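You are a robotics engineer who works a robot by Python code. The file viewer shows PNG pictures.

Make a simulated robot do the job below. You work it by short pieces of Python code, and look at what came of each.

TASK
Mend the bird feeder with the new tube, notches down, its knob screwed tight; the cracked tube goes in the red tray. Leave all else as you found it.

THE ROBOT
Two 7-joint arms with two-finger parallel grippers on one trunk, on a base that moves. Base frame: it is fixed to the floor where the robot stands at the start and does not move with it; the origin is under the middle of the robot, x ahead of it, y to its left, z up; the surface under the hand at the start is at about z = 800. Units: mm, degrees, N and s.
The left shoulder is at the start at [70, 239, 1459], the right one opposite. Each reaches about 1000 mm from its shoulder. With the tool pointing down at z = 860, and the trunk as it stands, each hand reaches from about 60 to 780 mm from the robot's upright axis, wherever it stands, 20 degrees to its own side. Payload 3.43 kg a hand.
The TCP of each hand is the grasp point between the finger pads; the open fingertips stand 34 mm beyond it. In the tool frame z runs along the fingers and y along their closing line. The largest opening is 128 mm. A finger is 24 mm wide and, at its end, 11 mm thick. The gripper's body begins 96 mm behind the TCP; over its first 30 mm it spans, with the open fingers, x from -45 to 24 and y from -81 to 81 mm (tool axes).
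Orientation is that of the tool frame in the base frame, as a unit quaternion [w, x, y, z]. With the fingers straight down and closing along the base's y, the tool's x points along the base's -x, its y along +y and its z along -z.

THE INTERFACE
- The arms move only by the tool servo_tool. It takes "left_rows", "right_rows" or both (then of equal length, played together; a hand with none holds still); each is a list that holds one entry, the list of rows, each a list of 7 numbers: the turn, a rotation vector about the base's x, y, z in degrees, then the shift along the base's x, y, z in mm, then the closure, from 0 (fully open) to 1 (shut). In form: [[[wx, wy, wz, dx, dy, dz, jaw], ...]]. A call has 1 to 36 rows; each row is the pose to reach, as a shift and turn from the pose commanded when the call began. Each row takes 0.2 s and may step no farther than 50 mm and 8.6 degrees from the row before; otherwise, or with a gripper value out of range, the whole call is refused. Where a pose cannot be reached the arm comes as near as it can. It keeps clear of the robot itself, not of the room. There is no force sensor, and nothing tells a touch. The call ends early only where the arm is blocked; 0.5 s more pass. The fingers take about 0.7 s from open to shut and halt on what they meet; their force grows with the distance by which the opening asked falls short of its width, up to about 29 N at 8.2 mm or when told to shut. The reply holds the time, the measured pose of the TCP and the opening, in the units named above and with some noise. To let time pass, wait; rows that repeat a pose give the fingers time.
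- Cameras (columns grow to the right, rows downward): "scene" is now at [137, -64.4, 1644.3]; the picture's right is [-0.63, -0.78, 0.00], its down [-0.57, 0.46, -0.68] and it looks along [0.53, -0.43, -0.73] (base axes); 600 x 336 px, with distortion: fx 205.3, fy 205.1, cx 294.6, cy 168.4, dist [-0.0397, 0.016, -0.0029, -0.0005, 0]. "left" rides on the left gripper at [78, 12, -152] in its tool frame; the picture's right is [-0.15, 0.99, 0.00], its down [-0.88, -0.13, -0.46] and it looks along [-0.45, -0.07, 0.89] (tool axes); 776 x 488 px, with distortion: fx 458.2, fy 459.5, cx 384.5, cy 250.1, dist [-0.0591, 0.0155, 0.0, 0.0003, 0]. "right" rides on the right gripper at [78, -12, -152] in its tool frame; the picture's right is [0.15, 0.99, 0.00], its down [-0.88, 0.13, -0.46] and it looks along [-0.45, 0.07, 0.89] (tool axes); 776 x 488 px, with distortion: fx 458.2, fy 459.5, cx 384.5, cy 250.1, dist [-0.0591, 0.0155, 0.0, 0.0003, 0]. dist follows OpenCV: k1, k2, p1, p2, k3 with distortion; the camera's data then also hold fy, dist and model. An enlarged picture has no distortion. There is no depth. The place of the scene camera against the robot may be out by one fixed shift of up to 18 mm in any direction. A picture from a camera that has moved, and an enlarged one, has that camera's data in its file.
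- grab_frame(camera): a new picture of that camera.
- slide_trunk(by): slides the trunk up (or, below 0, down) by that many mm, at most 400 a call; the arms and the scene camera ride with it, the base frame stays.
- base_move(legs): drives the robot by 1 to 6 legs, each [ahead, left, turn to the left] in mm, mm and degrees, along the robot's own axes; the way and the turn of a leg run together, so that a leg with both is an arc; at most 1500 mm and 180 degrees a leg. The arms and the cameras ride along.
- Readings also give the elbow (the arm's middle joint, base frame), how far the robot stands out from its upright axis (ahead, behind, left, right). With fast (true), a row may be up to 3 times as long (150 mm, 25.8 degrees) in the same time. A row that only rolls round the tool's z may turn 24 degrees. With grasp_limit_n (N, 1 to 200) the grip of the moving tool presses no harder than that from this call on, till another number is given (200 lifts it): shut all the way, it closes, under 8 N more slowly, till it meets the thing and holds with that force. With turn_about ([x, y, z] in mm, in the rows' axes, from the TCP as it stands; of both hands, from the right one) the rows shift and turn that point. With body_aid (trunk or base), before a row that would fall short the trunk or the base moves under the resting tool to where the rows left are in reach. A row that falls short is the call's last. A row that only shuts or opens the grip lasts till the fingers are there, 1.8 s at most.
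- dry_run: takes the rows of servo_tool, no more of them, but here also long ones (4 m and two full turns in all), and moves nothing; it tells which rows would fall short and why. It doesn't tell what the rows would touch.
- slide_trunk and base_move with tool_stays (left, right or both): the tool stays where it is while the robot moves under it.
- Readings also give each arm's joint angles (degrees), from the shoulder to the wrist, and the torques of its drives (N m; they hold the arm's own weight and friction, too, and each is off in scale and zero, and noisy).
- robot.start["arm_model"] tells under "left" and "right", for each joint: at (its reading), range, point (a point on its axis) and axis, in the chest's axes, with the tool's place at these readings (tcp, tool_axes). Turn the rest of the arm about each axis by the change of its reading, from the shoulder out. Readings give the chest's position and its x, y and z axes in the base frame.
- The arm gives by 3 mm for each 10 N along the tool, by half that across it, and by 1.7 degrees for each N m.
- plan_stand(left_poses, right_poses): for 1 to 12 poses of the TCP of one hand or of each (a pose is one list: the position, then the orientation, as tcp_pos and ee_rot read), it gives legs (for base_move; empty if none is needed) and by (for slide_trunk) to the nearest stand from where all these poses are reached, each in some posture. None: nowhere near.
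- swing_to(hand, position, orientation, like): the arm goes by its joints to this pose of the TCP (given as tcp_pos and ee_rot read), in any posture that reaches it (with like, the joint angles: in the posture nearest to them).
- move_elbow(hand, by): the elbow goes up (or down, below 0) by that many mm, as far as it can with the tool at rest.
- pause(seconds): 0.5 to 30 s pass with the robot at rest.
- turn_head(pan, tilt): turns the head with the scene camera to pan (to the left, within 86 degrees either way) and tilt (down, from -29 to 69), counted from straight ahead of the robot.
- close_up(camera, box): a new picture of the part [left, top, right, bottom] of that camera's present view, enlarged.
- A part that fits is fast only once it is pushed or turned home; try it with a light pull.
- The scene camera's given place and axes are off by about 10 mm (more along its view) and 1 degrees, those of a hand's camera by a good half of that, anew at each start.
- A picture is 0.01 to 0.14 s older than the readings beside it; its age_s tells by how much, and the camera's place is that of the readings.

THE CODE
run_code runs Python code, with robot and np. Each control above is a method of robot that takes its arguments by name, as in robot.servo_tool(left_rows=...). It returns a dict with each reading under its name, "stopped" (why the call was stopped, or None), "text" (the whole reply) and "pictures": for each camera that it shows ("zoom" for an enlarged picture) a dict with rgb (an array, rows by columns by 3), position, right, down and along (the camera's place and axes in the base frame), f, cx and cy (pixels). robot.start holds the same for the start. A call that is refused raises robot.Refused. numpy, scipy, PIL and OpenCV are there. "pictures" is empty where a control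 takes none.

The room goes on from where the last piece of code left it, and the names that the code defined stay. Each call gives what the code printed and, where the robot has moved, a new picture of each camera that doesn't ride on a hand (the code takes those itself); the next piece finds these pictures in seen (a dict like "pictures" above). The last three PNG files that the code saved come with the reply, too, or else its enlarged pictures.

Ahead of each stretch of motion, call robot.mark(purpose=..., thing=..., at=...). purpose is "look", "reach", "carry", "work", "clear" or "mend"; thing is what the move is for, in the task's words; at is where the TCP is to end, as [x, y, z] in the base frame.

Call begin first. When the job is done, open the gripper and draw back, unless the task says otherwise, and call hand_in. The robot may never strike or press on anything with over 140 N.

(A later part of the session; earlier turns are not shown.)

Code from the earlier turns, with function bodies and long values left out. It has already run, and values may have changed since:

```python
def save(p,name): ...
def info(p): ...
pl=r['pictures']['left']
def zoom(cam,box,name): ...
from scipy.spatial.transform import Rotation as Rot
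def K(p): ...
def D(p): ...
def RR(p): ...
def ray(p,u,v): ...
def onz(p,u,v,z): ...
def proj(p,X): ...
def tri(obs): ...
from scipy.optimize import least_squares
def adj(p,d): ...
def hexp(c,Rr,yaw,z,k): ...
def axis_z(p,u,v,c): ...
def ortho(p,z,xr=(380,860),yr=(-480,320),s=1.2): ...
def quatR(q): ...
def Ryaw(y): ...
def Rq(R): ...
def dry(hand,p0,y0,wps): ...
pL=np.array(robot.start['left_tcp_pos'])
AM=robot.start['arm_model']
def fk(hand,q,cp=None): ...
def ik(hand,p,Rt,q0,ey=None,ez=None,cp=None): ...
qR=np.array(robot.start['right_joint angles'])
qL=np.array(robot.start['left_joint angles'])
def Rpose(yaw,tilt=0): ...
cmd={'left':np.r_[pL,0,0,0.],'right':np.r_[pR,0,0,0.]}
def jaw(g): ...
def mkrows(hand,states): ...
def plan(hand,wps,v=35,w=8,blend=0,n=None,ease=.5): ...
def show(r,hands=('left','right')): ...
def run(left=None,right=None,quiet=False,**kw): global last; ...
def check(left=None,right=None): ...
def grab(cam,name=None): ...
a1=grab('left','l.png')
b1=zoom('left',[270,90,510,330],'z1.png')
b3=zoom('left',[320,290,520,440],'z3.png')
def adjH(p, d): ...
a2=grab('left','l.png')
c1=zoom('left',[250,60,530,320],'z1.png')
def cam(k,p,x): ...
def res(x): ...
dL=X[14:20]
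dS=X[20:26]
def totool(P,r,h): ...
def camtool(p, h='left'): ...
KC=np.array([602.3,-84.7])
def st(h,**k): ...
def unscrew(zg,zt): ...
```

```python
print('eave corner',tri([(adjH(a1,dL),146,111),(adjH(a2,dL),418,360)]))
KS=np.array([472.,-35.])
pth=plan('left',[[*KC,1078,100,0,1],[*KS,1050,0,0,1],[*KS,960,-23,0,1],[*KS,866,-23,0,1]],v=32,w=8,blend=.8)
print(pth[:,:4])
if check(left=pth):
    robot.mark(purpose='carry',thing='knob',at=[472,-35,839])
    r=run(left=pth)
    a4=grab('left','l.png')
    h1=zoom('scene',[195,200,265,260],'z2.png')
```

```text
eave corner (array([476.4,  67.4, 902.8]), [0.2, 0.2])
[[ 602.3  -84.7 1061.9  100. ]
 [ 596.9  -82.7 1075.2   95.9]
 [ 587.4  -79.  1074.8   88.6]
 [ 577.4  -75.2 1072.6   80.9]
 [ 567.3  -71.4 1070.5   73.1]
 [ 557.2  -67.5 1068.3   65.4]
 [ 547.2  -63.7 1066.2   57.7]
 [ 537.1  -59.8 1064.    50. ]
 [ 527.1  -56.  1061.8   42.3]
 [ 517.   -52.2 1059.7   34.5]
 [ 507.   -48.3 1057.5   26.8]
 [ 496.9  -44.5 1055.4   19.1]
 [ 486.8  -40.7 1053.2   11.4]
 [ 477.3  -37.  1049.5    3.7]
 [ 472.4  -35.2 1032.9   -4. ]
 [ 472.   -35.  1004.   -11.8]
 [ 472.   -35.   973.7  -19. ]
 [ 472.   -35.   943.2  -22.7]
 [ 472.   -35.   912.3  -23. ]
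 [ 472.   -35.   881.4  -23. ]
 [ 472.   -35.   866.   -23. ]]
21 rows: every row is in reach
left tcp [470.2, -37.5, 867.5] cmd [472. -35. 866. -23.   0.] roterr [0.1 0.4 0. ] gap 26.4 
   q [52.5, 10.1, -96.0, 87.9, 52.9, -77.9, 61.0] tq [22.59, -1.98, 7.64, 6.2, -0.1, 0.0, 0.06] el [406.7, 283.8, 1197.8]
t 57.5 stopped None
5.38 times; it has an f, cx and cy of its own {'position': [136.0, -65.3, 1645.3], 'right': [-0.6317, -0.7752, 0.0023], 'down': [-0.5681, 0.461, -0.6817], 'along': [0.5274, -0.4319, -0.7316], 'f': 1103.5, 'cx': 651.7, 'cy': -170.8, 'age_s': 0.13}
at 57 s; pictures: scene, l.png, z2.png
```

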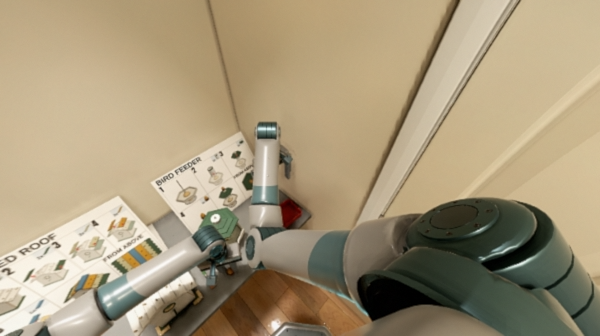

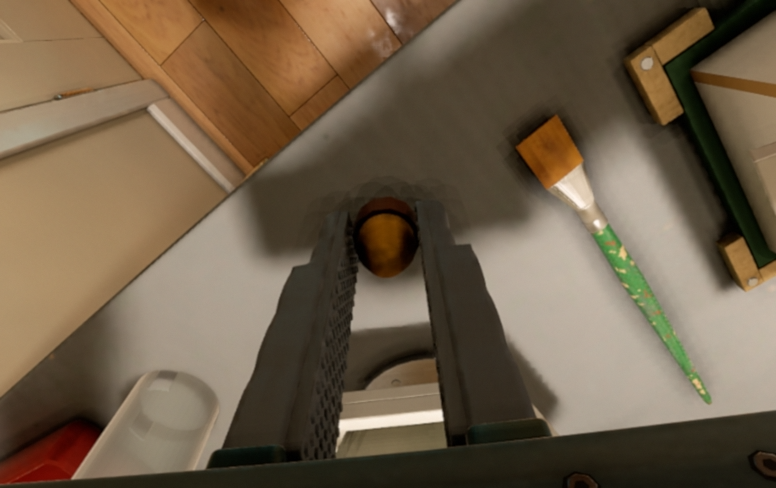

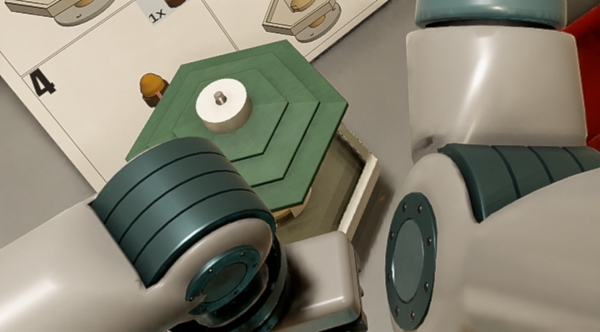

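```python
A4=adjH(a4,dL); B1=adjH(b1,dL); C1=adjH(c1,dL); A1=adjH(a1,dL); A2=adjH(a2,dL)
print(tri([(A4,516,147),(B1,40,85),(C1,469,403)]))
print(tri([(A4,557,114),(B1,8,45),(C1,455,431)]))
print(tri([(A4,710,403),(adjH(pl,dL),327,98),(C1,109,296)]))
print(camtool(a4)[0])
h2=zoom('left',[60,340,260,488],'z1.png')
h3=zoom('left',[310,170,470,300],'z2.png')
# table front edge from two views
for z in (796,800,804,808):
    e=[onz(A4,458,0,z),onz(A4,245,182,z),onz(A4,0,398,z)]; f=[onz(A2,655,8,z),onz(A2,521,232,z),onz(A2,388,455,z)]
    k=np.polyfit([p[1] for p in e],[p[0] for p in e],1); print(z,[round(p[0]-np.polyval(k,p[1]),1) for p in f],e[0],e[2])
```

```text
(array([474.8,  26.8, 806.9]), [0.4, 0.5, 0.3])
(array([471.3,  48.6, 804.2]), [0.9, 0.8, 0.5])
(array([679.4,  66.7, 809.6]), [0.3, 0.5, 0.5])
[470.7 -39.6 868.1]
3.11 times; it has an f, cx and cy of its own {'position': [404.2, 1.7, 1020.4], 'right': [0.5202, 0.8541, -0.0017], 'down': [0.7626, -0.4635, 0.4513], 'along': [0.3846, -0.236, -0.8924], 'f': 1425.6, 'cx': 1108.3, 'cy': -280.8, 'age_s': 0.132}
3.75 times; it has an f, cx and cy of its own {'position': [404.2, 1.7, 1020.4], 'right': [0.5202, 0.8541, -0.0017], 'down': [0.7626, -0.4635, 0.4513], 'along': [0.3846, -0.236, -0.8924], 'f': 1717.1, 'cx': 367.2, 'cy': 300.2, 'age_s': 0.132}
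796 [np.float64(-2.8), np.float64(-1.0), np.float64(-4.0)] [408.5  33.5 796. ] [ 455.4 -332.5  796. ]
800 [np.float64(-0.7), np.float64(1.1), np.float64(-1.8)] [408.4  32.9 800. ] [ 454.4 -326.3  800. ]
804 [np.float64(1.4), np.float64(3.2), np.float64(0.3)] [408.2  32.4 804. ] [ 453.4 -320.1  804. ]
808 [np.float64(3.5), np.float64(5.3), np.float64(2.4)] [408.1  31.8 808. ] [ 452.4 -313.9  808. ]
at 57 s; pictures: z1.png, z2.png
```

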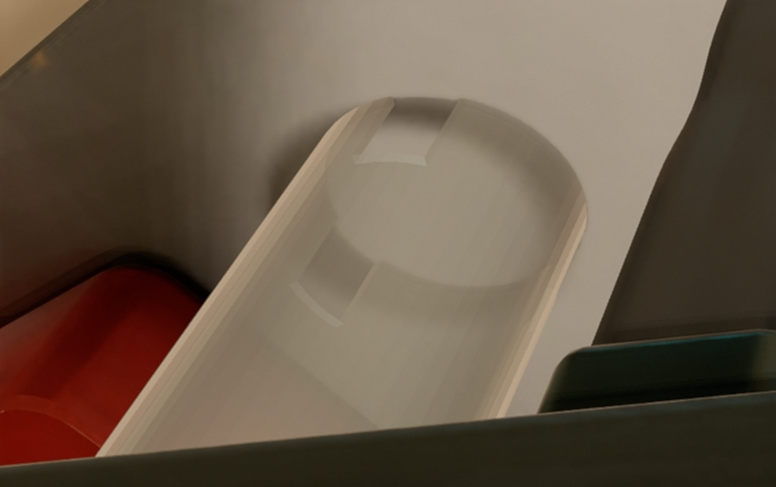

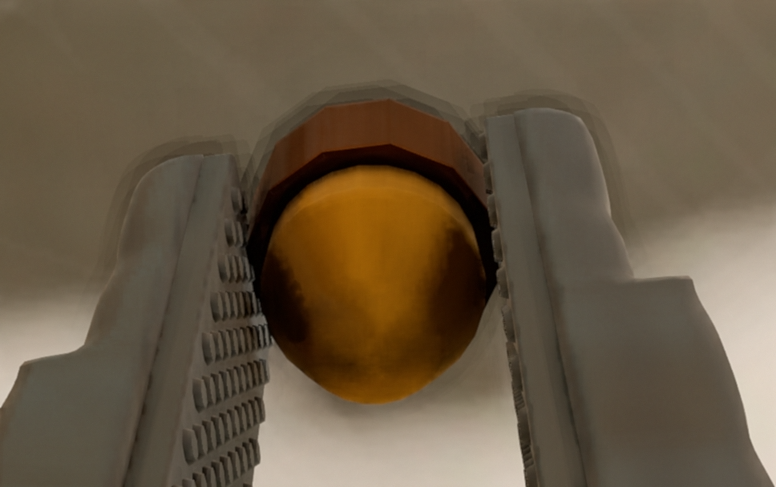

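```python
r=run(left=plan('left',[st('left',z=835.5)],v=12))
k0=zoom('left',[310,170,470,300],'z1.png'); print(camtool(k0)[0])
```

```text
left tcp [470.9, -35.6, 839.9] cmd [472.  -35.  835.5 -23.    0. ] roterr [-0.2  0.   0. ] gap 26.5 
   q [50.4, 9.6, -96.5, 84.0, 51.1, -74.9, 59.2] tq [20.23, -1.82, 5.66, 5.0, -0.19, 0.08, 0.0] el [396.1, 278.3, 1182.7]
t 58.6 stopped None
3.75 times; it has an f, cx and cy of its own {'position': [402.4, 5.4, 992.1], 'right': [0.5195, 0.8545, -0.005], 'down': [0.7622, -0.4607, 0.4547], 'along': [0.3863, -0.2401, -0.8906], 'f': 1717.1, 'cx': 367.2, 'cy': 300.2, 'age_s': 0.13}
[469.2 -36.6 840.1]
at 59 s; pictures: scene, z1.png
```

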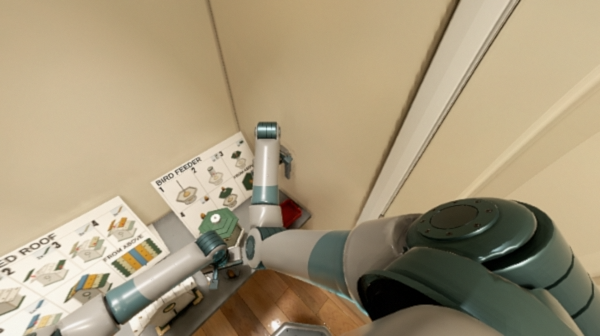

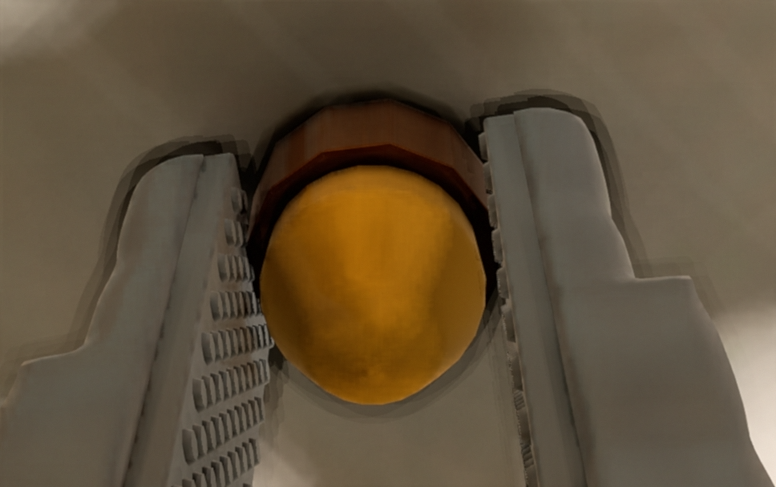

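```python
robot.mark(purpose='clear',thing='knob',at=[472,-35,900])
r=run(left=[st('left',z=838,jaw=jaw(48))]*2)
k1=zoom('left',[310,170,470,300],'z1.png')
robot.mark(purpose='reach',thing='roof',at=[601,-86,1022])
pth=plan('left',[[*KS,1062,-23,0,jaw(52)],[*KC,1062,-23,0,jaw(52)],[*KC,1020.5,-23,0,jaw(52)]],v=32,blend=.7)
print(pth[:,:3])
r=run(left=pth)
k2=zoom('left',[290,130,480,310],'z2.png'); print(camtool(k2)[0])
```

```text
left tcp [471.2, -35.1, 839.4] cmd [472. -35. 838. -23.   0.] roterr [-0.2  0.2  0. ] gap 48.0 
   q [50.3, 9.6, -96.5, 84.0, 51.1, -74.9, 59.2] tq [22.8, -0.95, 7.13, 6.01, 0.02, -0.09, -0.05] el [396.1, 278.3, 1182.7]
t 59.4 stopped None
3.75 times; it has an f, cx and cy of its own {'position': [402.8, 5.8, 991.7], 'right': [0.5198, 0.8543, -0.0053], 'down': [0.7623, -0.4611, 0.4541], 'along': [0.3855, -0.2401, -0.8909], 'f': 1717.1, 'cx': 367.2, 'cy': 300.2, 'age_s': 0.128}
[[ 472.   -35.   853.6]
 [ 472.   -35.   884.7]
 [ 472.   -35.   915.9]
 [ 472.   -35.   947. ]
 [ 472.   -35.   978.2]
 [ 472.   -35.  1009.3]
 [ 472.1  -35.  1040.4]
 [ 483.2  -39.3 1059.6]
 [ 510.1  -49.5 1062. ]
 [ 539.2  -60.6 1062. ]
 [ 568.3  -71.7 1062. ]
 [ 593.8  -81.4 1058.1]
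 [ 602.3  -84.7 1036.1]
 [ 602.3  -84.7 1020.5]]
left tcp [600.3, -85.6, 1023.7] cmd [ 602.3  -84.7 1020.5  -23.     0. ] roterr [-0.1  0.   0. ] gap 51.3 
   q [67.0, 2.6, -86.0, 75.5, 66.9, -86.8, 49.8] tq [28.5, -1.12, 8.52, 4.88, -0.13, 0.0, 0.08] el [468.0, 227.1, 1295.4]
t 62.6 stopped None
2.70 times; it has an f, cx and cy of its own {'position': [532.2, -45.4, 1174.1], 'right': [0.5183, 0.8552, -0.0011], 'down': [0.7611, -0.4607, 0.4565], 'along': [0.3899, -0.2374, -0.8897], 'f': 1237.8, 'cx': 386.6, 'cy': 325.5, 'age_s': 0.122}
[ 599.6  -87.  1022.2]
at 63 s; pictures: scene, z1.png, z2.png
```

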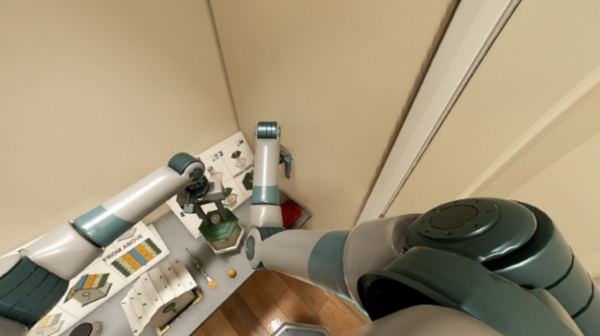

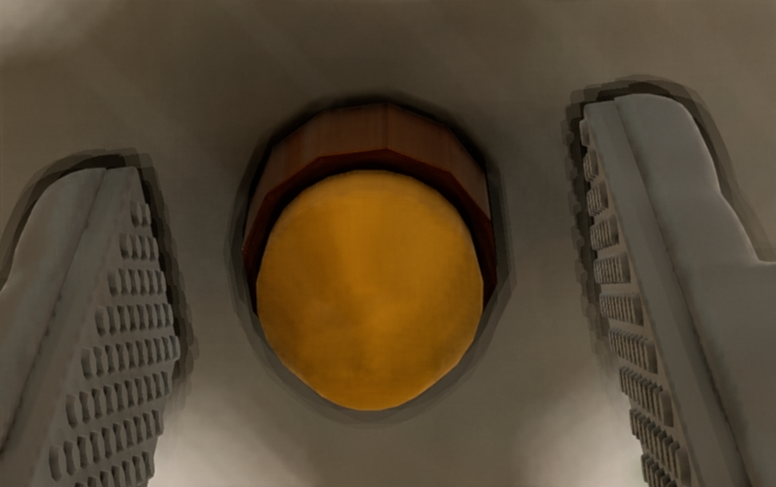

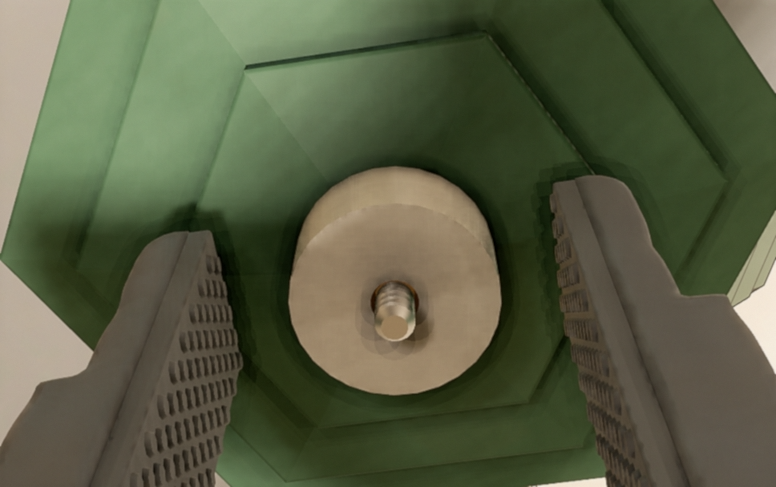

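```python
r=run(left=[st('left',jaw=1)])
m0=zoom('left',[290,130,480,310],'z0.png'); print(camtool(m0)[0]); m0full=grab('left')
robot.mark(purpose='carry',thing='roof',at=[605,120,1100])
r=run(left=plan('left',[st('left',z=1102)],v=20))
m1=zoom('left',[290,130,480,310],'z1.png'); print(camtool(m1)[0])
m2=zoom('scene',[190,185,260,255],'z2.png')
m3=grab('right','r.png')
```

```text
left tcp [601.0, -85.5, 1022.8] cmd [ 602.3  -84.7 1020.5  -23.     0. ] roterr [-0.2  0.   0. ] gap 31.2 
   q [66.9, 2.6, -85.9, 75.4, 66.8, -86.7, 49.7] tq [28.1, -0.81, 8.25, 5.04, 0.0, -0.16, 0.0] el [465.9, 229.0, 1289.7]
t 63.6 stopped None
2.70 times; it has an f, cx and cy of its own {'position': [533.4, -46.5, 1174.3], 'right': [0.52, 0.8541, -0.0028], 'down': [0.7602, -0.4614, 0.4573], 'along': [0.3893, -0.2399, -0.8893], 'f': 1237.8, 'cx': 386.6, 'cy': 325.5, 'age_s': 0.104}
[ 600.7  -88.5 1022.5]
left tcp [601.8, -84.9, 1104.9] cmd [ 602.3  -84.7 1102.   -23.     0. ] roterr [-0.1  0.1  0.2] gap 31.2 
   q [72.8, 3.6, -82.6, 80.9, 72.0, -93.2, 52.8] tq [30.38, -1.37, 9.81, 4.63, 0.04, -0.15, 0.12] el [481.1, 233.3, 1331.3]
t 65.4 stopped None
2.70 times; it has an f, cx and cy of its own {'position': [533.7, -44.7, 1256.5], 'right': [0.5179, 0.8554, -0.0025], 'down': [0.7634, -0.4609, 0.4526], 'along': [0.386, -0.2362, -0.8918], 'f': 1237.8, 'cx': 386.6, 'cy': 325.5, 'age_s': 0.117}
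[ 600.4  -86.1 1104.3]
4.62 times; it has an f, cx and cy of its own {'position': [136.9, -65.6, 1643.4], 'right': [-0.6317, -0.7752, 0.0025], 'down': [-0.5685, 0.4611, -0.6813], 'along': [0.527, -0.4318, -0.732], 'f': 948.6, 'cx': 625.8, 'cy': -76.9, 'age_s': 0.115}
at 65 s; pictures: scene, z1.png, z2.png, r.png
```

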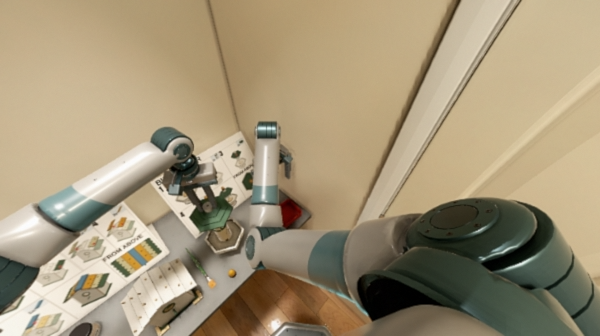

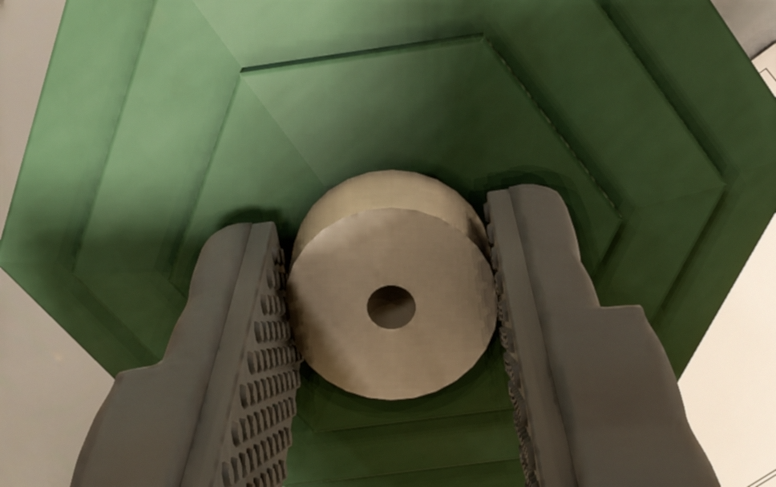

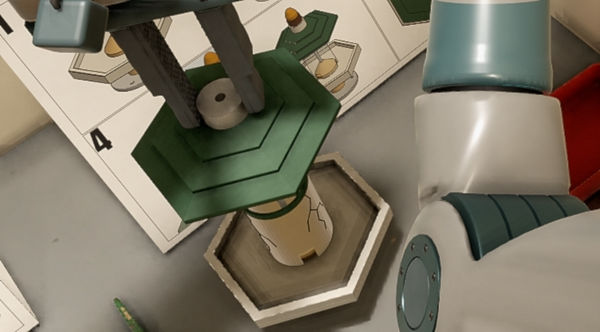

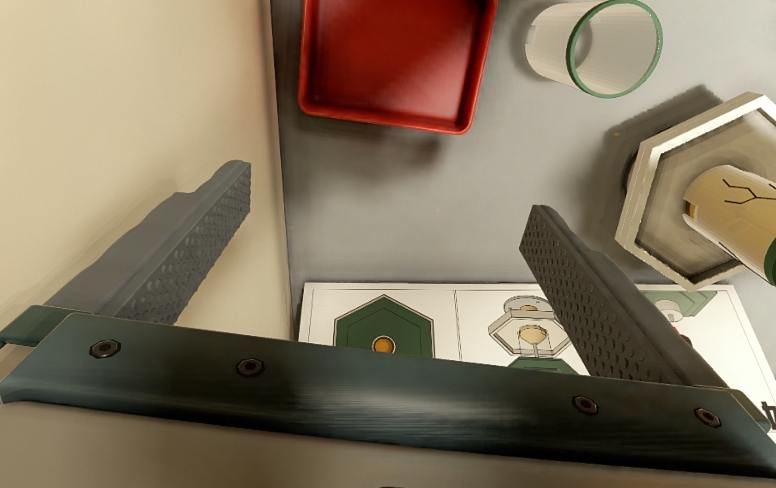

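```python
def simulate(hand,q,states):
    m=AM[hand]; lo,hi=np.array(m['range']).T; q=np.array(q,float); out=[]
    for s in states:
        Rt=Rpose(s[3],s[4])
        for it in range(8):
            t,A,P=fk(hand,q); e=np.r_[s[:3]-t,(Rt*Rot.from_matrix(A).inv()).as_rotvec()*300]
            J=np.zeros((6,7))
            for i in range(7):
                dq=q.copy(); dq[i]+=.01; t2,A2_,_=fk(hand,dq); J[:,i]=np.r_[t2-t,Rot.from_matrix(A2_@A.T).as_rotvec()*300]/.01
            q=q+np.linalg.pinv(J)@e*.7
        t,A,P=fk(hand,q); out.append((q.copy(),P[3],P[5]))
    return out
wall=lambda x_: -438+(x_-519)*0.11
# check the predictor on the left arm's first move
sv=cmd['left'].copy(); cmd['left']=np.r_[pL,0,0,0]; o=simulate('left',qL,plan('left',[[625,-35,1098,-110,0,0],[601,-87,1085,-232,0,0]])); cmd['left']=sv; print(o[-1])
F=np.array([600.6,-87.5])
for tilt,yaw in ((30,20),(40,20),(45,30),(55,25)):
    print('tilt',tilt,'yaw',yaw)
    W=[[540,-200,1010,yaw*.6,tilt*.7,0],[*F,925,yaw,tilt,0],[*F,1105,yaw,tilt,0],[535,-330,1000,5,tilt,0],[535,-330,875,5,tilt,0],[516,-221,1000,yaw,tilt,0],[516,-221,875,yaw,tilt,0],[*F,1105,yaw,tilt,0]]
    q=qR; sv=cmd['right'].copy()
    for w in W:
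        o=simulate('right',q,plan('right',[w])); cmd['right']=np.array(w,float); q=o[-1][0]
        print(w[:3],q,'el',o[-1][1],'wr',o[-1][2],'wallgap',round(min(min(a[1][1]-wall(a[1][0]),a[2][1]-wall(a[2][0])) for a in o)))
    cmd['right']=sv
    check(right=W)
```

```text
(array([  78.6,    2.7,  -94.7,   77.7,   79.9,  -82.5, -155.9]), array([ 489.5,  228.5, 1370.5]), array([ 601. ,  -86.9, 1321. ]))
tilt 30 yaw 20
[540, -200, 1010] [  17.   -31.7   27.1  119.2  -22.8 -101.6  -47.6] el [ 205.5  -26.3 1110.3] wr [ 457.2 -217.6 1230.3] wallgap 105
[np.float64(600.6), np.float64(-87.5), 925] [ 12.3 -34.8  22.9 100.3 -15.7 -75.8 -46.1] el [ 175.2   -4.5 1113.7] wr [ 489.7 -127.9 1129.4] wallgap 236
[np.float64(600.6), np.float64(-87.5), 1105] [  23.   -39.8   18.1  117.5  -26.7 -100.5  -46.9] el [ 228.6   27.7 1161. ] wr [ 489.7 -127.9 1309.4] wallgap 313
[535, -330, 1000] [ 17.9 -22.   41.6 120.6  -6.2 -98.6 -50.7] el [ 217.   -97.9 1080. ] wr [ 417.4 -340.3 1204.4] wallgap 109
[535, -330, 875] [ 12.2 -21.6  44.7 104.6  -0.3 -78.9 -52.8] el [ 177.5 -102.3 1065.3] wr [ 417.4 -340.3 1079.4] wallgap 109
[516, -221, 1000] [  11.8  -29.6   32.5  124.5   -6.7 -100.2  -58.3] el [ 173.9  -42.4 1090.4] wr [ 405.1 -261.4 1204.4] wallgap 117
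[516, -221, 875] [  6.1 -27.8  35.8 108.2  -0.1 -80.6 -60.7] el [ 136.5  -55.9 1075.1] wr [ 405.1 -261.4 1079.4] wallgap 189
[np.float64(600.6), np.float64(-87.5), 1105] [ 23.9 -41.8  20.6 117.5 -28.2 -99.2 -49.3] el [ 229.5   38.6 1171.6] wr [ 489.7 -127.9 1309.4] wallgap 197
8 rows: right hand would fall short: row 1, 2, 3, 4, 5, 6, 7, 8 (row 1: the arm would meet the robot's body; short by 142.0 mm and 23.0 degrees; another posture of the arm reaches the last pose; with body_aid the robot looks for a place from which the rows are in reach)
tilt 40 yaw 20
[540, -200, 1010] [ 14.  -32.9  28.7 122.1 -16.2 -96.1 -49.4] el [ 185.7  -18.9 1107.6] wr [ 431.6 -223.1 1218.4] wallgap 105
[np.float64(600.6), np.float64(-87.5), 925] [  8.1 -35.3  24.5 102.6  -4.8 -67.6 -52.4] el [ 149.    -1.9 1108.4] wr [ 458.  -139.4 1105.8] wallgap 233
[np.float64(600.6), np.float64(-87.5), 1105] [ 18.  -41.2  19.6 121.8 -17.4 -92.5 -50.1] el [ 200.2   35.5 1154.2] wr [ 458.  -139.4 1285.8] wallgap 305
[535, -330, 1000] [ 13.2 -22.7  43.2 122.6   5.4 -90.6 -51.7] el [ 184.2  -93.5 1070.4] wr [ 383.8 -343.3 1180.8] wallgap 110
[535, -330, 875] [  8.1 -21.9  45.8 105.2  11.8 -71.  -57.3] el [ 148.7 -100.2 1059.2] wr [ 383.8 -343.3 1055.8] wallgap 110
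[516, -221, 1000] [  7.2 -29.2  34.4 126.1   6.1 -93.3 -59.3] el [ 143.6  -45.5 1081.5] wr [ 373.4 -272.9 1180.8] wallgap 117
[516, -221, 875] [  2.3 -27.2  37.4 108.5  13.  -74.2 -65.4] el [ 110.7  -60.3 1069.3] wr [ 373.4 -272.9 1055.8] wallgap 181
[np.float64(600.6), np.float64(-87.5), 1105] [ 19.  -43.2  22.  121.8 -18.4 -91.7 -52.5] el [ 202.2   45.8 1164.8] wr [ 458.  -139.4 1285.8] wallgap 189
8 rows: right hand would fall short: row 1, 2, 3, 4, 5, 6, 7, 8 (row 1: the arm would meet the robot's body; short by 142.0 mm and 29.0 degrees; another posture of the arm reaches the last pose; with body_aid the robot looks for a place from which the rows are in reach)
tilt 45 yaw 30
[540, -200, 1010] [ 13.2 -31.6  30.3 122.8  -9.4 -96.9 -55.2] el [ 181.9  -27.8 1101. ] wr [ 422.7 -238.2 1211.2] wallgap 105
[np.float64(600.6), np.float64(-87.5), 925] [  8.5 -32.4  27.1 102.    7.1 -71.7 -64.5] el [ 152.7  -21.6 1096.8] wr [ 456.1 -171.  1091.8] wallgap 217
[np.float64(600.6), np.float64(-87.5), 1105] [ 18.  -37.3  22.1 122.1  -5.  -96.7 -57.3] el [ 205.5   11.1 1136. ] wr [ 456.1 -171.  1271.8] wallgap 274
[535, -330, 1000] [ 11.7 -23.9  45.4 122.8  11.  -86.4 -54.2] el [ 173.1  -86.2 1070.1] wr [ 368.7 -344.6 1166.8] wallgap 110
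[535, -330, 875] [  7.  -22.7  47.8 104.8  18.1 -67.5 -61.6] el [ 140.5  -95.6 1059.3] wr [ 368.7 -344.6 1041.8] wallgap 110
[516, -221, 1000] [  6.2 -24.   35.4 123.9  18.6 -96.7 -64.4] el [ 138.6  -81.7 1064.2] wr [ 371.5 -304.5 1166.8] wallgap 114
[516, -221, 875] [  2.  -22.7  38.  105.8  24.  -78.6 -74.2] el [ 108.7  -92.  1056.1] wr [ 371.5 -304.5 1041.9] wallgap 150
[np.float64(600.6), np.float64(-87.5), 1105] [ 17.9 -37.1  21.9 122.1  -4.9 -96.7 -57.1] el [ 205.3   10.4 1135.4] wr [ 456.1 -171.  1271.8] wallgap 158
8 rows: right hand would fall short: row 1, 2, 3, 4, 5, 6, 7, 8 (row 1: the arm would meet the robot's body; short by 147.0 mm and 35.0 degrees; another posture of the arm reaches the last pose; with body_aid the robot looks for a place from which the rows are in reach)
tilt 55 yaw 25
[540, -200, 1010] [  9.9 -33.3  31.8 124.6  -3.  -89.7 -55. ] el [ 159.4  -17.5 1100.8] wr [ 398.1 -238.1 1194.7] wallgap 103
[np.float64(600.6), np.float64(-87.5), 925] [  4.1 -32.9  27.7 101.7  18.7 -61.  -68.5] el [ 124.4  -18.4 1093.2] wr [ 425.4 -169.2 1060.3] wallgap 220
[np.float64(600.6), np.float64(-87.5), 1105] [ 12.1 -39.5  23.2 124.2   3.7 -85.  -58.2] el [ 169.5   24.4 1133.4] wr [ 425.4 -169.3 1240.3] wallgap 279
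[535, -330, 1000] [  6.4 -23.5  45.5 121.8  23.9 -76.6 -56.6] el [ 136.6  -88.9 1061. ] wr [ 342.4 -346.9 1135.3] wallgap 111
[535, -330, 875] [  2.7 -21.4  46.9 102.3  33.  -59.2 -68.2] el [ 110.7 -104.  1052.2] wr [ 342.4 -346.9 1010.3] wallgap 111
[516, -221, 1000] [  0.6 -24.7  35.9 123.6  29.5 -84.9 -64. ] el [ 100.   -77.1 1061.1] wr [ 340.8 -302.7 1135.3] wallgap 115
[516, -221, 875] [ -2.2 -22.6  38.2 104.   36.9 -68.7 -77. ] el [  79.3  -92.8 1054. ] wr [ 340.8 -302.7 1010.3] wallgap 155
[np.float64(600.6), np.float64(-87.5), 1105] [ 12.2 -39.7  23.4 124.2   3.7 -85.1 -58.4] el [ 169.9   25.3 1134.3] wr [ 425.4 -169.3 1240.3] wallgap 163
8 rows: right hand would fall short: row 1, 2, 3, 4, 5, 6, 7, 8 (row 1: the arm would meet the robot's body; short by 148.0 mm and 40.0 degrees; another posture of the arm reaches the last pose; with body_aid the robot looks for a place from which the rows are in reach)
at 65 s; pictures: scene
```

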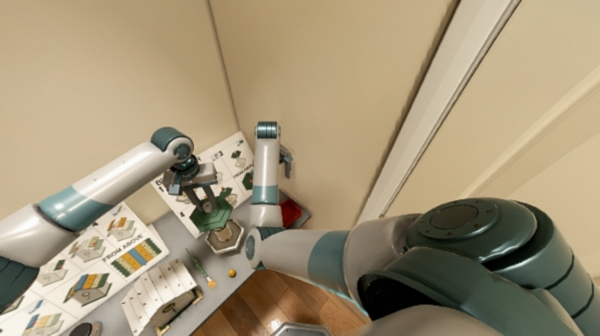

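```python
def approach(p,yaw,tilt,d): return np.array(p)-Rpose(yaw,tilt).apply([0,0,1])*d
for tilt,yaw in ((35,15),(35,25)):
  for ey in (-240,-270,-300):
    print('tilt',tilt,'yaw',yaw,'ey',ey)
    pre=approach([*F,925],yaw,tilt,100)
    q0,e,el=ik('right',pre,Rpose(yaw,tilt),np.array([20,10,-30,105,30,-85,10.]),ey=ey); print(pre,q0,round(e,1),el)
    W=[[*F,925,yaw,tilt,0],[*F,1105,yaw,tilt,0],[535,-330,1000,5,tilt,0],[535,-330,875,5,tilt,0],[516,-221,1000,yaw,tilt,0],[516,-221,875,yaw,tilt,0],[*F,1105,yaw,tilt,0]]
    q=q0; sv=cmd['right'].copy(); cmd['right']=np.r_[pre,yaw,tilt,0]
    for w in W:
        o=simulate('right',q,plan('right',[w],v=60)); cmd['right']=np.array(w,float); q=o[-1][0]
        print('  ',np.array(w[:3]),q,'el',o[-1][1],'wr',o[-1][2],'wallgap',round(min(a[1][1]-wall(a[1][0]) for a in o)))
    cmd['right']=sv
```

```text
tilt 35 yaw 15 ey -240
[ 545.2 -102.3 1006.9] [  5.1   1.6 -18.8 120.7   0.6 -90.1   4.7] 0.0 [ 138.2 -240.  1034.1]
   [600.6 -87.5 925. ] [  8.1   0.5 -18.9 101.8   0.5 -74.3   4.6] el [ 159.9 -231.7 1038.2] wr [ 469.8 -122.6 1118.3] wallgap 241
   [ 600.6  -87.5 1105. ] [  19.5   -2.3  -17.8  119.9    1.7 -104.2    4.7] el [ 241.1 -211.  1065.4] wr [ 469.8 -122.6 1298.3] wallgap 247
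   [ 535 -330 1000] [ -0.7  14.7   5.8 121.8  18.2 -86.5  -1.3] el [  96.6 -350.4 1044.3] wr [ 400.1 -341.9 1193.3] wallgap 134
   [ 535 -330  875] [ -5.2  12.    4.2 105.2  16.2 -65.7  -6.3] el [  63.4 -329.7 1038.3] wr [ 400.1 -341.9 1068.3] wallgap 139
   [ 516 -221 1000] [ -1.5   9.2  -4.2 126.2  13.4 -88.6  -3.8] el [  90.7 -304.4 1034.1] wr [ 385.2 -256.1 1193.3] wallgap 162
   [ 516 -221  875] [ -6.8   8.2  -5.1 109.2  12.2 -66.8  -7.9] el [  51.3 -296.5 1032.8] wr [ 385.2 -256.1 1068.3] wallgap 183
   [ 600.6  -87.5 1105. ] [  18.5   -5.6  -15.   119.9   -0.9 -104.2    0.3] el [ 234.2 -188.2 1064.7] wr [ 469.8 -122.6 1298.3] wallgap 201
tilt 35 yaw 15 ey -270
[ 545.2 -102.3 1006.9] [  6.8   5.9 -22.7 120.7   2.5 -89.9  10.4] 0.0 [ 149.3 -270.  1037.2]
   [600.6 -87.5 925. ] [  9.5   4.3 -23.2 101.8   2.1 -74.2   9.8] el [ 169.5 -257.6 1040.8] wr [ 469.8 -122.6 1118.3] wallgap 210
   [ 600.6  -87.5 1105. ] [  20.9    1.7  -21.4  119.9    4.9 -103.9   10.1] el [ 250.6 -239.3 1068.7] wr [ 469.8 -122.6 1298.3] wallgap 219
   [ 535 -330 1000] [ -1.   19.9   1.6 121.8  19.9 -84.4   4.7] el [  94.5 -384.9 1055. ] wr [ 400.1 -341.9 1193.3] wallgap 100
   [ 535 -330  875] [ -5.4  16.7  -0.5 105.2  16.9 -64.   -0.2] el [  63.1 -361.  1046.4] wr [ 400.1 -341.9 1068.3] wallgap 105
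   [ 516 -221 1000] [ -0.9  14.2  -8.3 126.2  14.9 -87.1   2.3] el [  94.7 -339.1 1041.2] wr [ 385.2 -256.1 1193.3] wallgap 129
   [ 516 -221  875] [ -6.2  12.8  -9.7 109.2  12.7 -65.6  -1.7] el [  56.1 -327.9 1038.1] wr [ 385.2 -256.1 1068.3] wallgap 148
   [ 600.6  -87.5 1105. ] [  19.8   -1.4  -18.6  119.9    2.4 -104.2    5.9] el [ 243.1 -217.4 1065.9] wr [ 469.8 -122.6 1298.3] wallgap 168
tilt 35 yaw 15 ey -300
[ 545.2 -102.3 1006.9] [  8.8  10.2 -27.  120.7   4.6 -89.6  16.3] 0.0 [ 162.7 -300.  1043.3]
   [600.6 -87.5 925. ] [ 11.3   8.1 -27.9 101.8   3.9 -73.9  15.3] el [ 181.3 -283.5 1045.8] wr [ 469.8 -122.6 1118.3] wallgap 180
   [ 600.6  -87.5 1105. ] [  22.7    5.8  -25.3  119.9    8.2 -103.3   15.7] el [ 261.4 -268.  1075.1] wr [ 469.8 -122.6 1298.3] wallgap 191
   [ 535 -330 1000] [ -1.   25.5  -3.1 121.8  21.4 -82.   11.2] el [  95.2 -421.  1070.1] wr [ 400.1 -341.9 1193.3] wallgap 64
   [ 535 -330  875] [ -5.1  21.7  -5.7 105.2  17.3 -62.2   6.5] el [  66.  -393.6 1057.5] wr [ 400.1 -341.9 1068.3] wallgap 69
   [ 516 -221 1000] [  0.1  19.5 -12.9 126.2  16.4 -85.3   8.7] el [ 101.7 -374.7 1052. ] wr [ 385.2 -256.1 1193.3] wallgap 95
   [ 516 -221  875] [ -5.1  17.6 -14.8 109.2  13.  -64.2   4.9] el [  64.1 -360.1 1046.1] wr [ 385.2 -256.1 1068.3] wallgap 112
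   [ 600.6  -87.5 1105. ] [  21.4    2.8  -22.5  119.9    5.8 -103.8   11.7] el [ 253.5 -247.3 1070.1] wr [ 469.8 -122.6 1298.3] wallgap 135
tilt 35 yaw 25 ey -240
[ 548.6 -111.7 1006.9] [  5.2   1.2 -12.8 120.1   8.9 -90.4  -8.8] 0.0 [ 139.8 -240.  1034.3]
   [600.6 -87.5 925. ] [  7.9  -0.7 -13.9 101.4   7.6 -74.8 -10.5] el [ 159.3 -225.3 1038.3] wr [ 477.9 -144.8 1118.3] wallgap 243
   [ 600.6  -87.5 1105. ] [  19.4   -3.1  -13.2  119.5    8.1 -104.4   -6.6] el [ 240.8 -207.9 1065.5] wr [ 477.9 -144.8 1298.3] wallgap 253
   [ 535 -330 1000] [  0.    9.6   9.9 121.8  16.4 -88.4  -7.4] el [ 101.5 -315.4 1036.7] wr [ 400.1 -341.9 1193.3] wallgap 169
   [ 535 -330  875] [ -4.7   7.3   8.9 105.2  15.4 -67.3 -12.5] el [  66.6 -298.  1032.6] wr [ 400.1 -341.9 1068.3] wallgap 173
   [ 516 -221 1000] [ -0.8   9.3  -0.5 124.8  21.5 -89.7 -15.1] el [  95.9 -307.5 1034.9] wr [ 393.3 -278.3 1193.3] wallgap 177
   [ 516 -221  875] [ -6.    7.9  -1.5 107.9  20.7 -68.9 -22.2] el [  57.5 -296.8 1032.6] wr [ 393.3 -278.3 1068.3] wallgap 180
   [ 600.6  -87.5 1105. ] [  19.    -4.6  -11.9  119.5    6.9 -104.6   -8.5] el [ 238.4 -197.5 1065.4] wr [ 477.9 -144.8 1298.3] wallgap 199
tilt 35 yaw 25 ey -270
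[ 548.6 -111.7 1006.9] [  6.4   5.5 -16.6 120.1  10.9 -89.4  -3.4] 0.0 [ 147.5 -270.  1036.9]
   [600.6 -87.5 925. ] [  9.    3.  -18.1 101.4   9.3 -74.1  -5.5] el [ 166.5 -251.  1039.9] wr [ 477.9 -144.8 1118.3] wallgap 213
   [ 600.6  -87.5 1105. ] [  20.4    0.9  -16.7  119.5   11.2 -103.5   -1.4] el [ 248.  -235.9 1067.5] wr [ 477.9 -144.8 1298.3] wallgap 226
   [ 535 -330 1000] [ -0.7  14.4   6.  121.8  18.1 -86.6  -1.7] el [  96.8 -348.2 1043.7] wr [ 400.1 -341.9 1193.3] wallgap 136
   [ 535 -330  875] [ -5.2  11.7   4.5 105.2  16.1 -65.8  -6.7] el [  63.5 -327.7 1037.9] wr [ 400.1 -341.9 1068.3] wallgap 141
   [ 516 -221 1000] [ -0.6  14.2  -4.5 124.8  23.1 -87.5  -9.6] el [  97.4 -341.  1041.9] wr [ 393.3 -278.3 1193.3] wallgap 143
   [ 516 -221  875] [ -5.7  12.4  -6.  107.9  21.5 -66.9 -16.6] el [  60.  -327.3 1037.9] wr [ 393.3 -278.3 1068.3] wallgap 147
   [ 600.6  -87.5 1105. ] [  20.    -0.6  -15.4  119.5   10.1 -103.9   -3.3] el [ 245.3 -225.7 1066.5] wr [ 477.9 -144.8 1298.3] wallgap 168
tilt 35 yaw 25 ey -300
[ 548.6 -111.7 1006.9] [  7.8   9.8 -20.7 120.1  12.8 -88.3   2.1] 0.0 [ 157.1 -300.  1042.1]
   [600.6 -87.5 925. ] [ 10.4   6.8 -22.5 101.4  10.9 -73.2  -0.4] el [ 175.5 -276.7 1043.6] wr [ 477.9 -144.8 1118.3] wallgap 183
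   [ 600.6  -87.5 1105. ] [  21.8    5.   -20.4  119.5   14.3 -102.3    3.9] el [ 256.4 -264.2 1072.3] wr [ 477.9 -144.8 1298.3] wallgap 198
   [ 535 -330 1000] [ -1.   19.5   1.9 121.8  19.8 -84.5   4.3] el [  94.5 -382.6 1054.2] wr [ 400.1 -341.9 1193.3] wallgap 102
   [ 535 -330  875] [ -5.4  16.3  -0.2 105.2  16.8 -64.1  -0.6] el [  63.1 -358.9 1045.8] wr [ 400.1 -341.9 1068.3] wallgap 107
   [ 516 -221 1000] [  0.   19.3  -8.7 124.7  24.6 -84.9  -3.8] el [ 101.6 -375.1 1052.1] wr [ 393.3 -278.3 1193.3] wallgap 109
   [ 516 -221  875] [ -5.   17.  -10.7 107.9  22.1 -64.7 -10.7] el [  65.4 -358.2 1045.5] wr [ 393.3 -278.3 1068.3] wallgap 112
   [ 600.6  -87.5 1105. ] [  21.3    3.6  -19.1  119.5   13.2 -102.8    2. ] el [ 253.4 -254.4 1070.3] wr [ 477.9 -144.8 1298.3] wallgap 136
at 65 s; pictures: none, as the robot has not moved
```

```python
r=run(left=plan('left',[[610,125,1102,-23,0,1]],v=35))
n0=grab('left','l.png')
YAW,TILT=20,35
pre=approach([*F,925],YAW,TILT,100)
q0,e,el=ik('right',pre,Rpose(YAW,TILT),np.array([20,10,-30,105,30,-85,10.]),ey=-245); print(pre,q0,el)
qn=np.array(r['right_joint angles'])
for a in np.linspace(0,1,11):
    t,A,P=fk('right',qn+(q0-qn)*a)
    pts=[t+A@np.array(v) for v in [(x_,y_,z_) for x_ in(-45,24) for y_ in(-81,81) for z_ in (-96,-126)]+[(x_,y_,34) for x_ in(-12,12) for y_ in(-75,75)]]
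    print(round(a,1),t,'el',P[3],'wallgap',round(min(p[1]-wall(p[0]) for p in pts)),'lowest',round(min(p[2] for p in pts)))
n1=zoom('scene',[195,200,260,260],'z1.png')
```

```text
left tcp [608.8, 124.3, 1102.6] cmd [ 610.  125. 1102.  -23.    0.] roterr [-0.2  0.2  0.2] gap 31.2 
   q [71.7, 29.3, -81.0, 97.3, 74.1, -91.7, 43.7] tq [28.98, 2.52, 9.97, 3.31, 0.03, -0.23, -0.01] el [440.4, 422.2, 1342.5]
t 67.7 stopped None
[ 546.7 -107.1 1006.9] [  5.2   2.1 -16.4 120.5   5.1 -89.9  -1.2] [ 139.3 -245.  1034.3]
0.0 [ 592.4 -340.  1019. ] el [ 338.  -151.7 1134.5] wallgap 4 lowest 985
0.1 [ 601.1 -344.6 1022.3] el [ 322.5 -161.2 1119.9] wallgap 6 lowest 983
0.2 [ 609.2 -342.5 1025.9] el [ 305.9 -170.7 1106.1] wallgap 5 lowest 982
0.3 [ 616.2 -333.6 1029. ] el [ 288.2 -180.1 1093.1] wallgap 13 lowest 982
0.4 [ 621.  -317.7 1030.9] el [ 269.4 -189.4 1081.2] wallgap 28 lowest 982
0.5 [ 622.6 -295.  1031.1] el [ 249.7 -198.7 1070.3] wallgap 51 lowest 982
0.6 [ 620.  -266.2 1029.4] el [ 229.1 -207.9 1060.6] wallgap 80 lowest 981
0.7 [ 612.1 -231.9 1025.7] el [ 207.7 -217.1 1052. ] wallgap 116 lowest 979
0.8 [ 597.7 -193.1 1020.3] el [ 185.6 -226.4 1044.7] wallgap 157 lowest 976
0.9 [ 576.1 -151.1 1013.7] el [ 162.7 -235.7 1038.8] wallgap 192 lowest 974
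1.0 [ 546.7 -107.1 1006.9] el [ 139.3 -245.  1034.3] wallgap 227 lowest 972
5.38 times; it has an f, cx and cy of its own {'position': [136.6, -63.8, 1644.2], 'right': [-0.6317, -0.7752, 0.0032], 'down': [-0.5684, 0.4603, -0.6819], 'along': [0.5272, -0.4325, -0.7314], 'f': 1103.5, 'cx': 665.2, 'cy': -170.8, 'age_s': 0.127}
at 68 s; pictures: scene, l.png, z1.png
```

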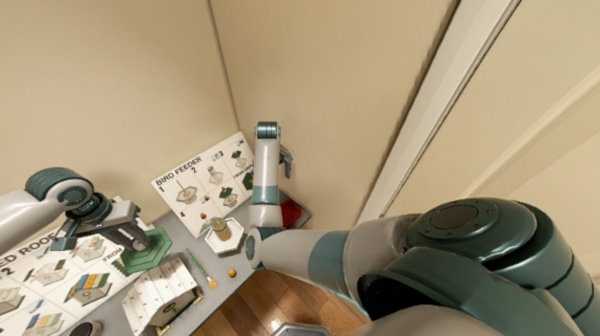

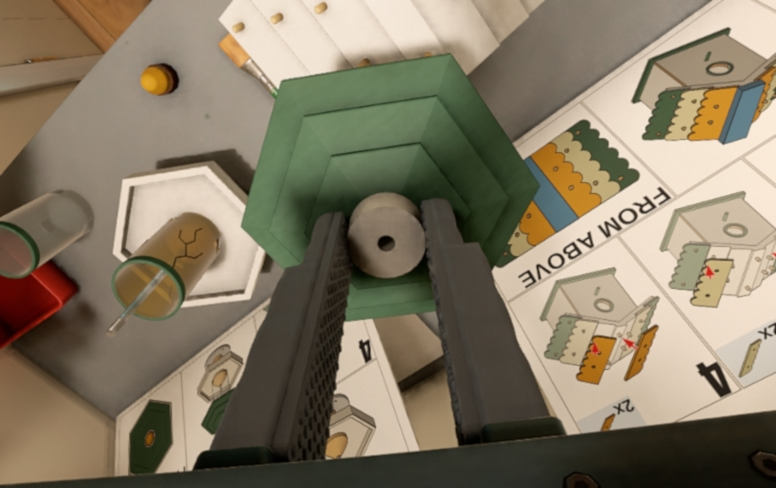

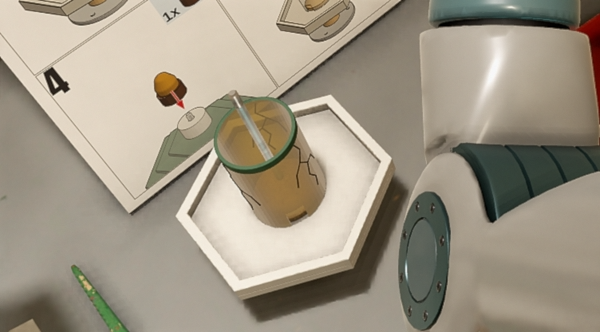

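```python
n2=zoom('left',[90,190,260,350],'z1.png')
def grip_pts(t,A,g=128):
    L=[(x_,y_,z_) for x_ in(-45,24) for y_ in(-81,81) for z_ in (-96,-126)]+[(x_,sg*y_,z_) for x_ in(-12,12) for sg in(-1,1) for y_ in(g/2,g/2+11) for z_ in (34,15,0,-20,-50)]
    return np.array([t+A@np.array(v) for v in L])
for d in (110,140):
  for yaw in (10,20,30):
    for ey in (-220,-245):
        pre=approach([*F,925],yaw,TILT,d)
        q0,e,el=ik('right',pre,Rpose(yaw,TILT),np.array([20,10,-30,105,30,-85,10.]),ey=ey)
        G=[];rod=[]
        for a in np.linspace(0,1,41):
            t,A,P=fk('right',qn+(q0-qn)*a); pts=grip_pts(t,A)
            G.append(min(p[1]-wall(p[0]) for p in pts)); rod.append(min(np.linalg.norm([*(p[:2]-F),max(0,p[2]-1012)]) for p in pts))
        print(d,yaw,ey,q0,np.array(G[:13:2]),'rod',round(min(rod)))
```

```text
2.98 times; it has an f, cx and cy of its own {'position': [542.7, 164.6, 1255.3], 'right': [0.5192, 0.8547, -0.002], 'down': [0.7618, -0.4617, 0.4546], 'along': [0.3875, -0.2375, -0.8908], 'f': 1365.5, 'cx': 1024.6, 'cy': 182.8, 'age_s': 0.129}
110 10 -220 [  4.4  -1.  -19.4 122.2  -5.  -92.    7.9] [ 4.   5.2  7.4  7.1  8.6 12.1 17.4] rod 2
110 10 -245 [  5.8   2.6 -22.6 122.2  -3.3 -92.4  12.6] [ 4.   4.   4.7  3.3  4.   6.8 11.7] rod 3
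110 20 -220 [  4.2  -1.5 -13.1 122.3   3.5 -91.9  -5.8] [ 4.   5.3  7.9  8.9 10.6 14.2 19.5] rod 15
110 20 -245 [  5.1   2.1 -16.2 122.3   5.1 -91.5  -1.2] [ 4.   4.   5.6  4.7  5.4  8.2 12.9] rod 12
110 30 -220 [  5.2  -1.9  -7.2 121.   11.8 -93.6 -18.8] [ 4.   5.7  8.6 12.1 14.6 18.7 24.3] rod 27
110 30 -245 [  5.8   1.6 -10.2 121.   13.5 -92.7 -14.5] [ 4.   4.4  6.2  7.6  9.  12.2 17.2] rod 23
140 10 -220 [  4.3  -1.  -19.9 127.3  -5.3 -97.1   7.8] [ 4.   5.1  7.5  7.3  9.  12.6 18.1] rod 16
140 10 -245 [  5.7   2.6 -22.9 127.3  -3.4 -97.4  12.5] [ 4.   3.9  4.8  3.6  4.5  7.4 12.4] rod 13
140 20 -220 [  4.1  -1.5 -12.7 127.4   3.7 -96.9  -5.8] [ 4.   5.   7.5  9.  10.8 14.3 19.5] rod 29
140 20 -245 [  5.    2.  -15.6 127.4   5.4 -96.6  -1.3] [ 4.   3.8  5.2  4.7  5.5  8.3 12.9] rod 26
140 30 -220 [  5.3  -2.   -6.  125.9  12.3 -98.7 -18.8] [ 4.   5.4  7.9 11.7 14.5 18.5 23.9] rod 41
140 30 -245 [  5.7   1.5  -8.9 125.9  14.2 -97.7 -14.4] [ 4.   4.1  5.5  7.6  8.9 12.  16.7] rod 38
at 68 s; pictures: z1.png
```

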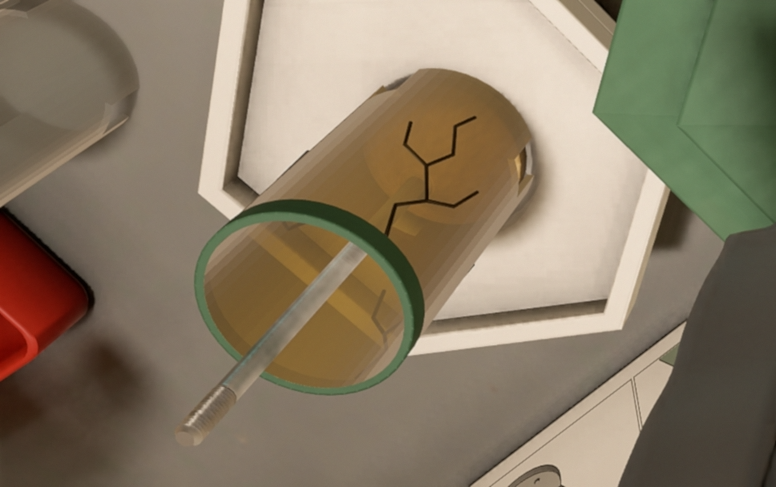

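```python
N2=adjH(n2,dL)
print('rod top',axis_z(N2,189,437,F),axis_z(adjH(n1,dS),232,93,F))
def fitcircle(p,pts,z):
    P=np.array([onz(p,u,v,z)[:2] for u,v in pts]); s=least_squares(lambda c:np.linalg.norm(P-c[:2],axis=1)-c[2],[*P.mean(0),25]); return s.x,np.abs(s.fun).max().round(2)
rim=[(195,277),(215,236),(275,211),(340,225),(395,270),(414,318),(395,367),(335,395),(270,381),(215,333)]
for z in (940,945,950,955): print(z,fitcircle(N2,rim,z))
foot=[(420,69),(460,72),(495,90),(520,118),(532,145),(380,90)]
for z in (845,850,855,860): print(z,fitcircle(N2,foot,z))
rimN=[(165+2,225),(190,175),(250,151),(310,170),(343,222),(318,272),(255,293),(195,275)]
for z in (895,900,905): print('new',z,fitcircle(adjH(b3,dL),rimN,z))
YAW=30
pre=approach([*F,925],YAW,TILT,140)
q0,e,el=ik('right',pre,Rpose(YAW,TILT),np.array([20,10,-30,105,30,-85,10.]),ey=-233)
robot.mark(purpose='reach',thing='cracked tube',at=[600,-87,925])
r=robot.swing_to(hand='right',position=pre.tolist(),orientation=Rq(Rpose(YAW,TILT)),like=q0.tolist())
cmd['right']=np.r_[pre,YAW,TILT,0]; show(r); print(r['text'][:200])
p1=grab('right','r.png')
```

```text
rod top [ 602.1  -87.1 1007.8] [ 600.6  -86.4 1007. ]
940 (array([604.9, -99.3,  28.4]), np.float64(0.67))
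945 (array([603.8, -95. ,  28. ]), np.float64(0.66))
950 (array([602.8, -90.7,  27.5]), np.float64(0.65))
955 (array([601.7, -86.4,  27.1]), np.float64(0.64))
845 (array([603.8, -96.2,  27. ]), np.float64(0.26))
850 (array([603. , -92.9,  26.7]), np.float64(0.26))
855 (array([602.2, -89.6,  26.3]), np.float64(0.25))
860 (array([601.4, -86.4,  26. ]), np.float64(0.25))
new 895 (array([ 514.8, -224.1,   27.1]), np.float64(0.79))
new 900 (array([ 516.9, -220.4,   26.7]), np.float64(0.78))
new 905 (array([ 519. , -216.6,   26.3]), np.float64(0.77))
left tcp [609.0, 123.2, 1102.3] cmd [ 610.  125. 1102.  -23.    0.] roterr [-0.2  0.2  0.2] gap 31.2 
   q [71.6, 29.1, -81.1, 97.1, 74.1, -91.6, 43.6] tq [28.69, 2.97, 9.75, 4.53, -0.06, -0.1, 0.15] el [442.8, 418.4, 1336.8]
right tcp [532.4, -126.2, 1040.0] cmd [ 531.1 -127.7 1039.7   30.    35. ] roterr [0.1 0.1 0.1] gap 128.0 
   q [5.3, 0.6, -8.4, 126.5, 13.6, -98.1, -15.3] tq [13.24, -1.01, -3.07, 4.76, 0.18, 1.05, 0.02] el [141.5, -239.9, 1034.4]
t 70.1 stopped None
t: 70.1
left_tcp_pos: [609.0, 123.2, 1102.3]
left_ee_rot: [-0.001, 0.198, 0.98, -0.002]
left_finger_gap: 31.2
left_joint angles: [71.6, 29.1, -81.1, 97.1, 74.1, -91.6, 43.6]
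left_joint torques: [28.69
at 70 s; pictures: scene, r.png
```

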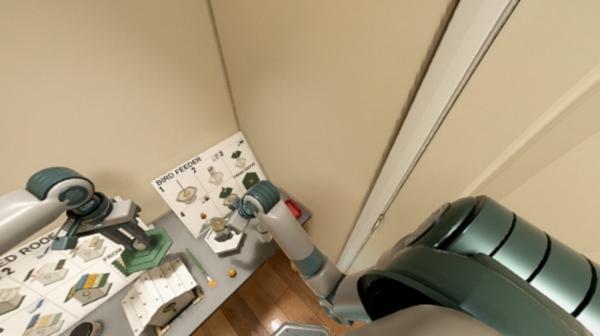

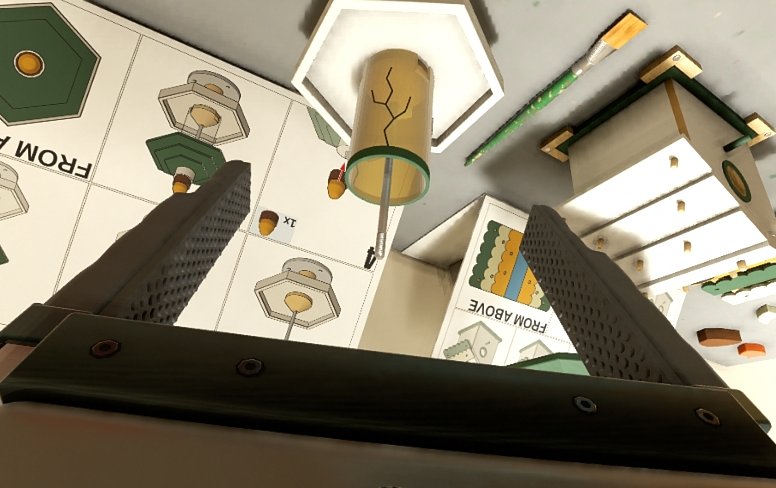

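```python
p2=zoom('right',[280,30,520,270],'z1.png')
p3=zoom('right',[210,140,290,230],'z2.png')
p4=zoom('right',[490,185,570,275],'z3.png')
```

```text
2.00 times; it has an f, cx and cy of its own {'position': [408.4, -212.8, 1120.8], 'right': [-0.5974, 0.7978, -0.0823], 'down': [0.3362, 0.3421, 0.8775], 'along': [0.7282, 0.4965, -0.4725], 'f': 917.7, 'cx': 356.2, 'cy': 447.3, 'age_s': 0.122}
5.35 times; it has an f, cx and cy of its own {'position': [408.4, -212.8, 1120.8], 'right': [-0.5974, 0.7978, -0.0823], 'down': [0.3362, 0.3421, 0.8775], 'along': [0.7282, 0.4965, -0.4725], 'f': 2452.3, 'cx': 1114.2, 'cy': 594.6, 'age_s': 0.122}
5.38 times; it has an f, cx and cy of its own {'position': [408.4, -212.8, 1120.8], 'right': [-0.5974, 0.7978, -0.0823], 'down': [0.3362, 0.3421, 0.8775], 'along': [0.7282, 0.4965, -0.4725], 'f': 2464.0, 'cx': -400.4, 'cy': 352.6, 'age_s': 0.122}
at 70 s; pictures: z1.png, z2.png, z3.png
```

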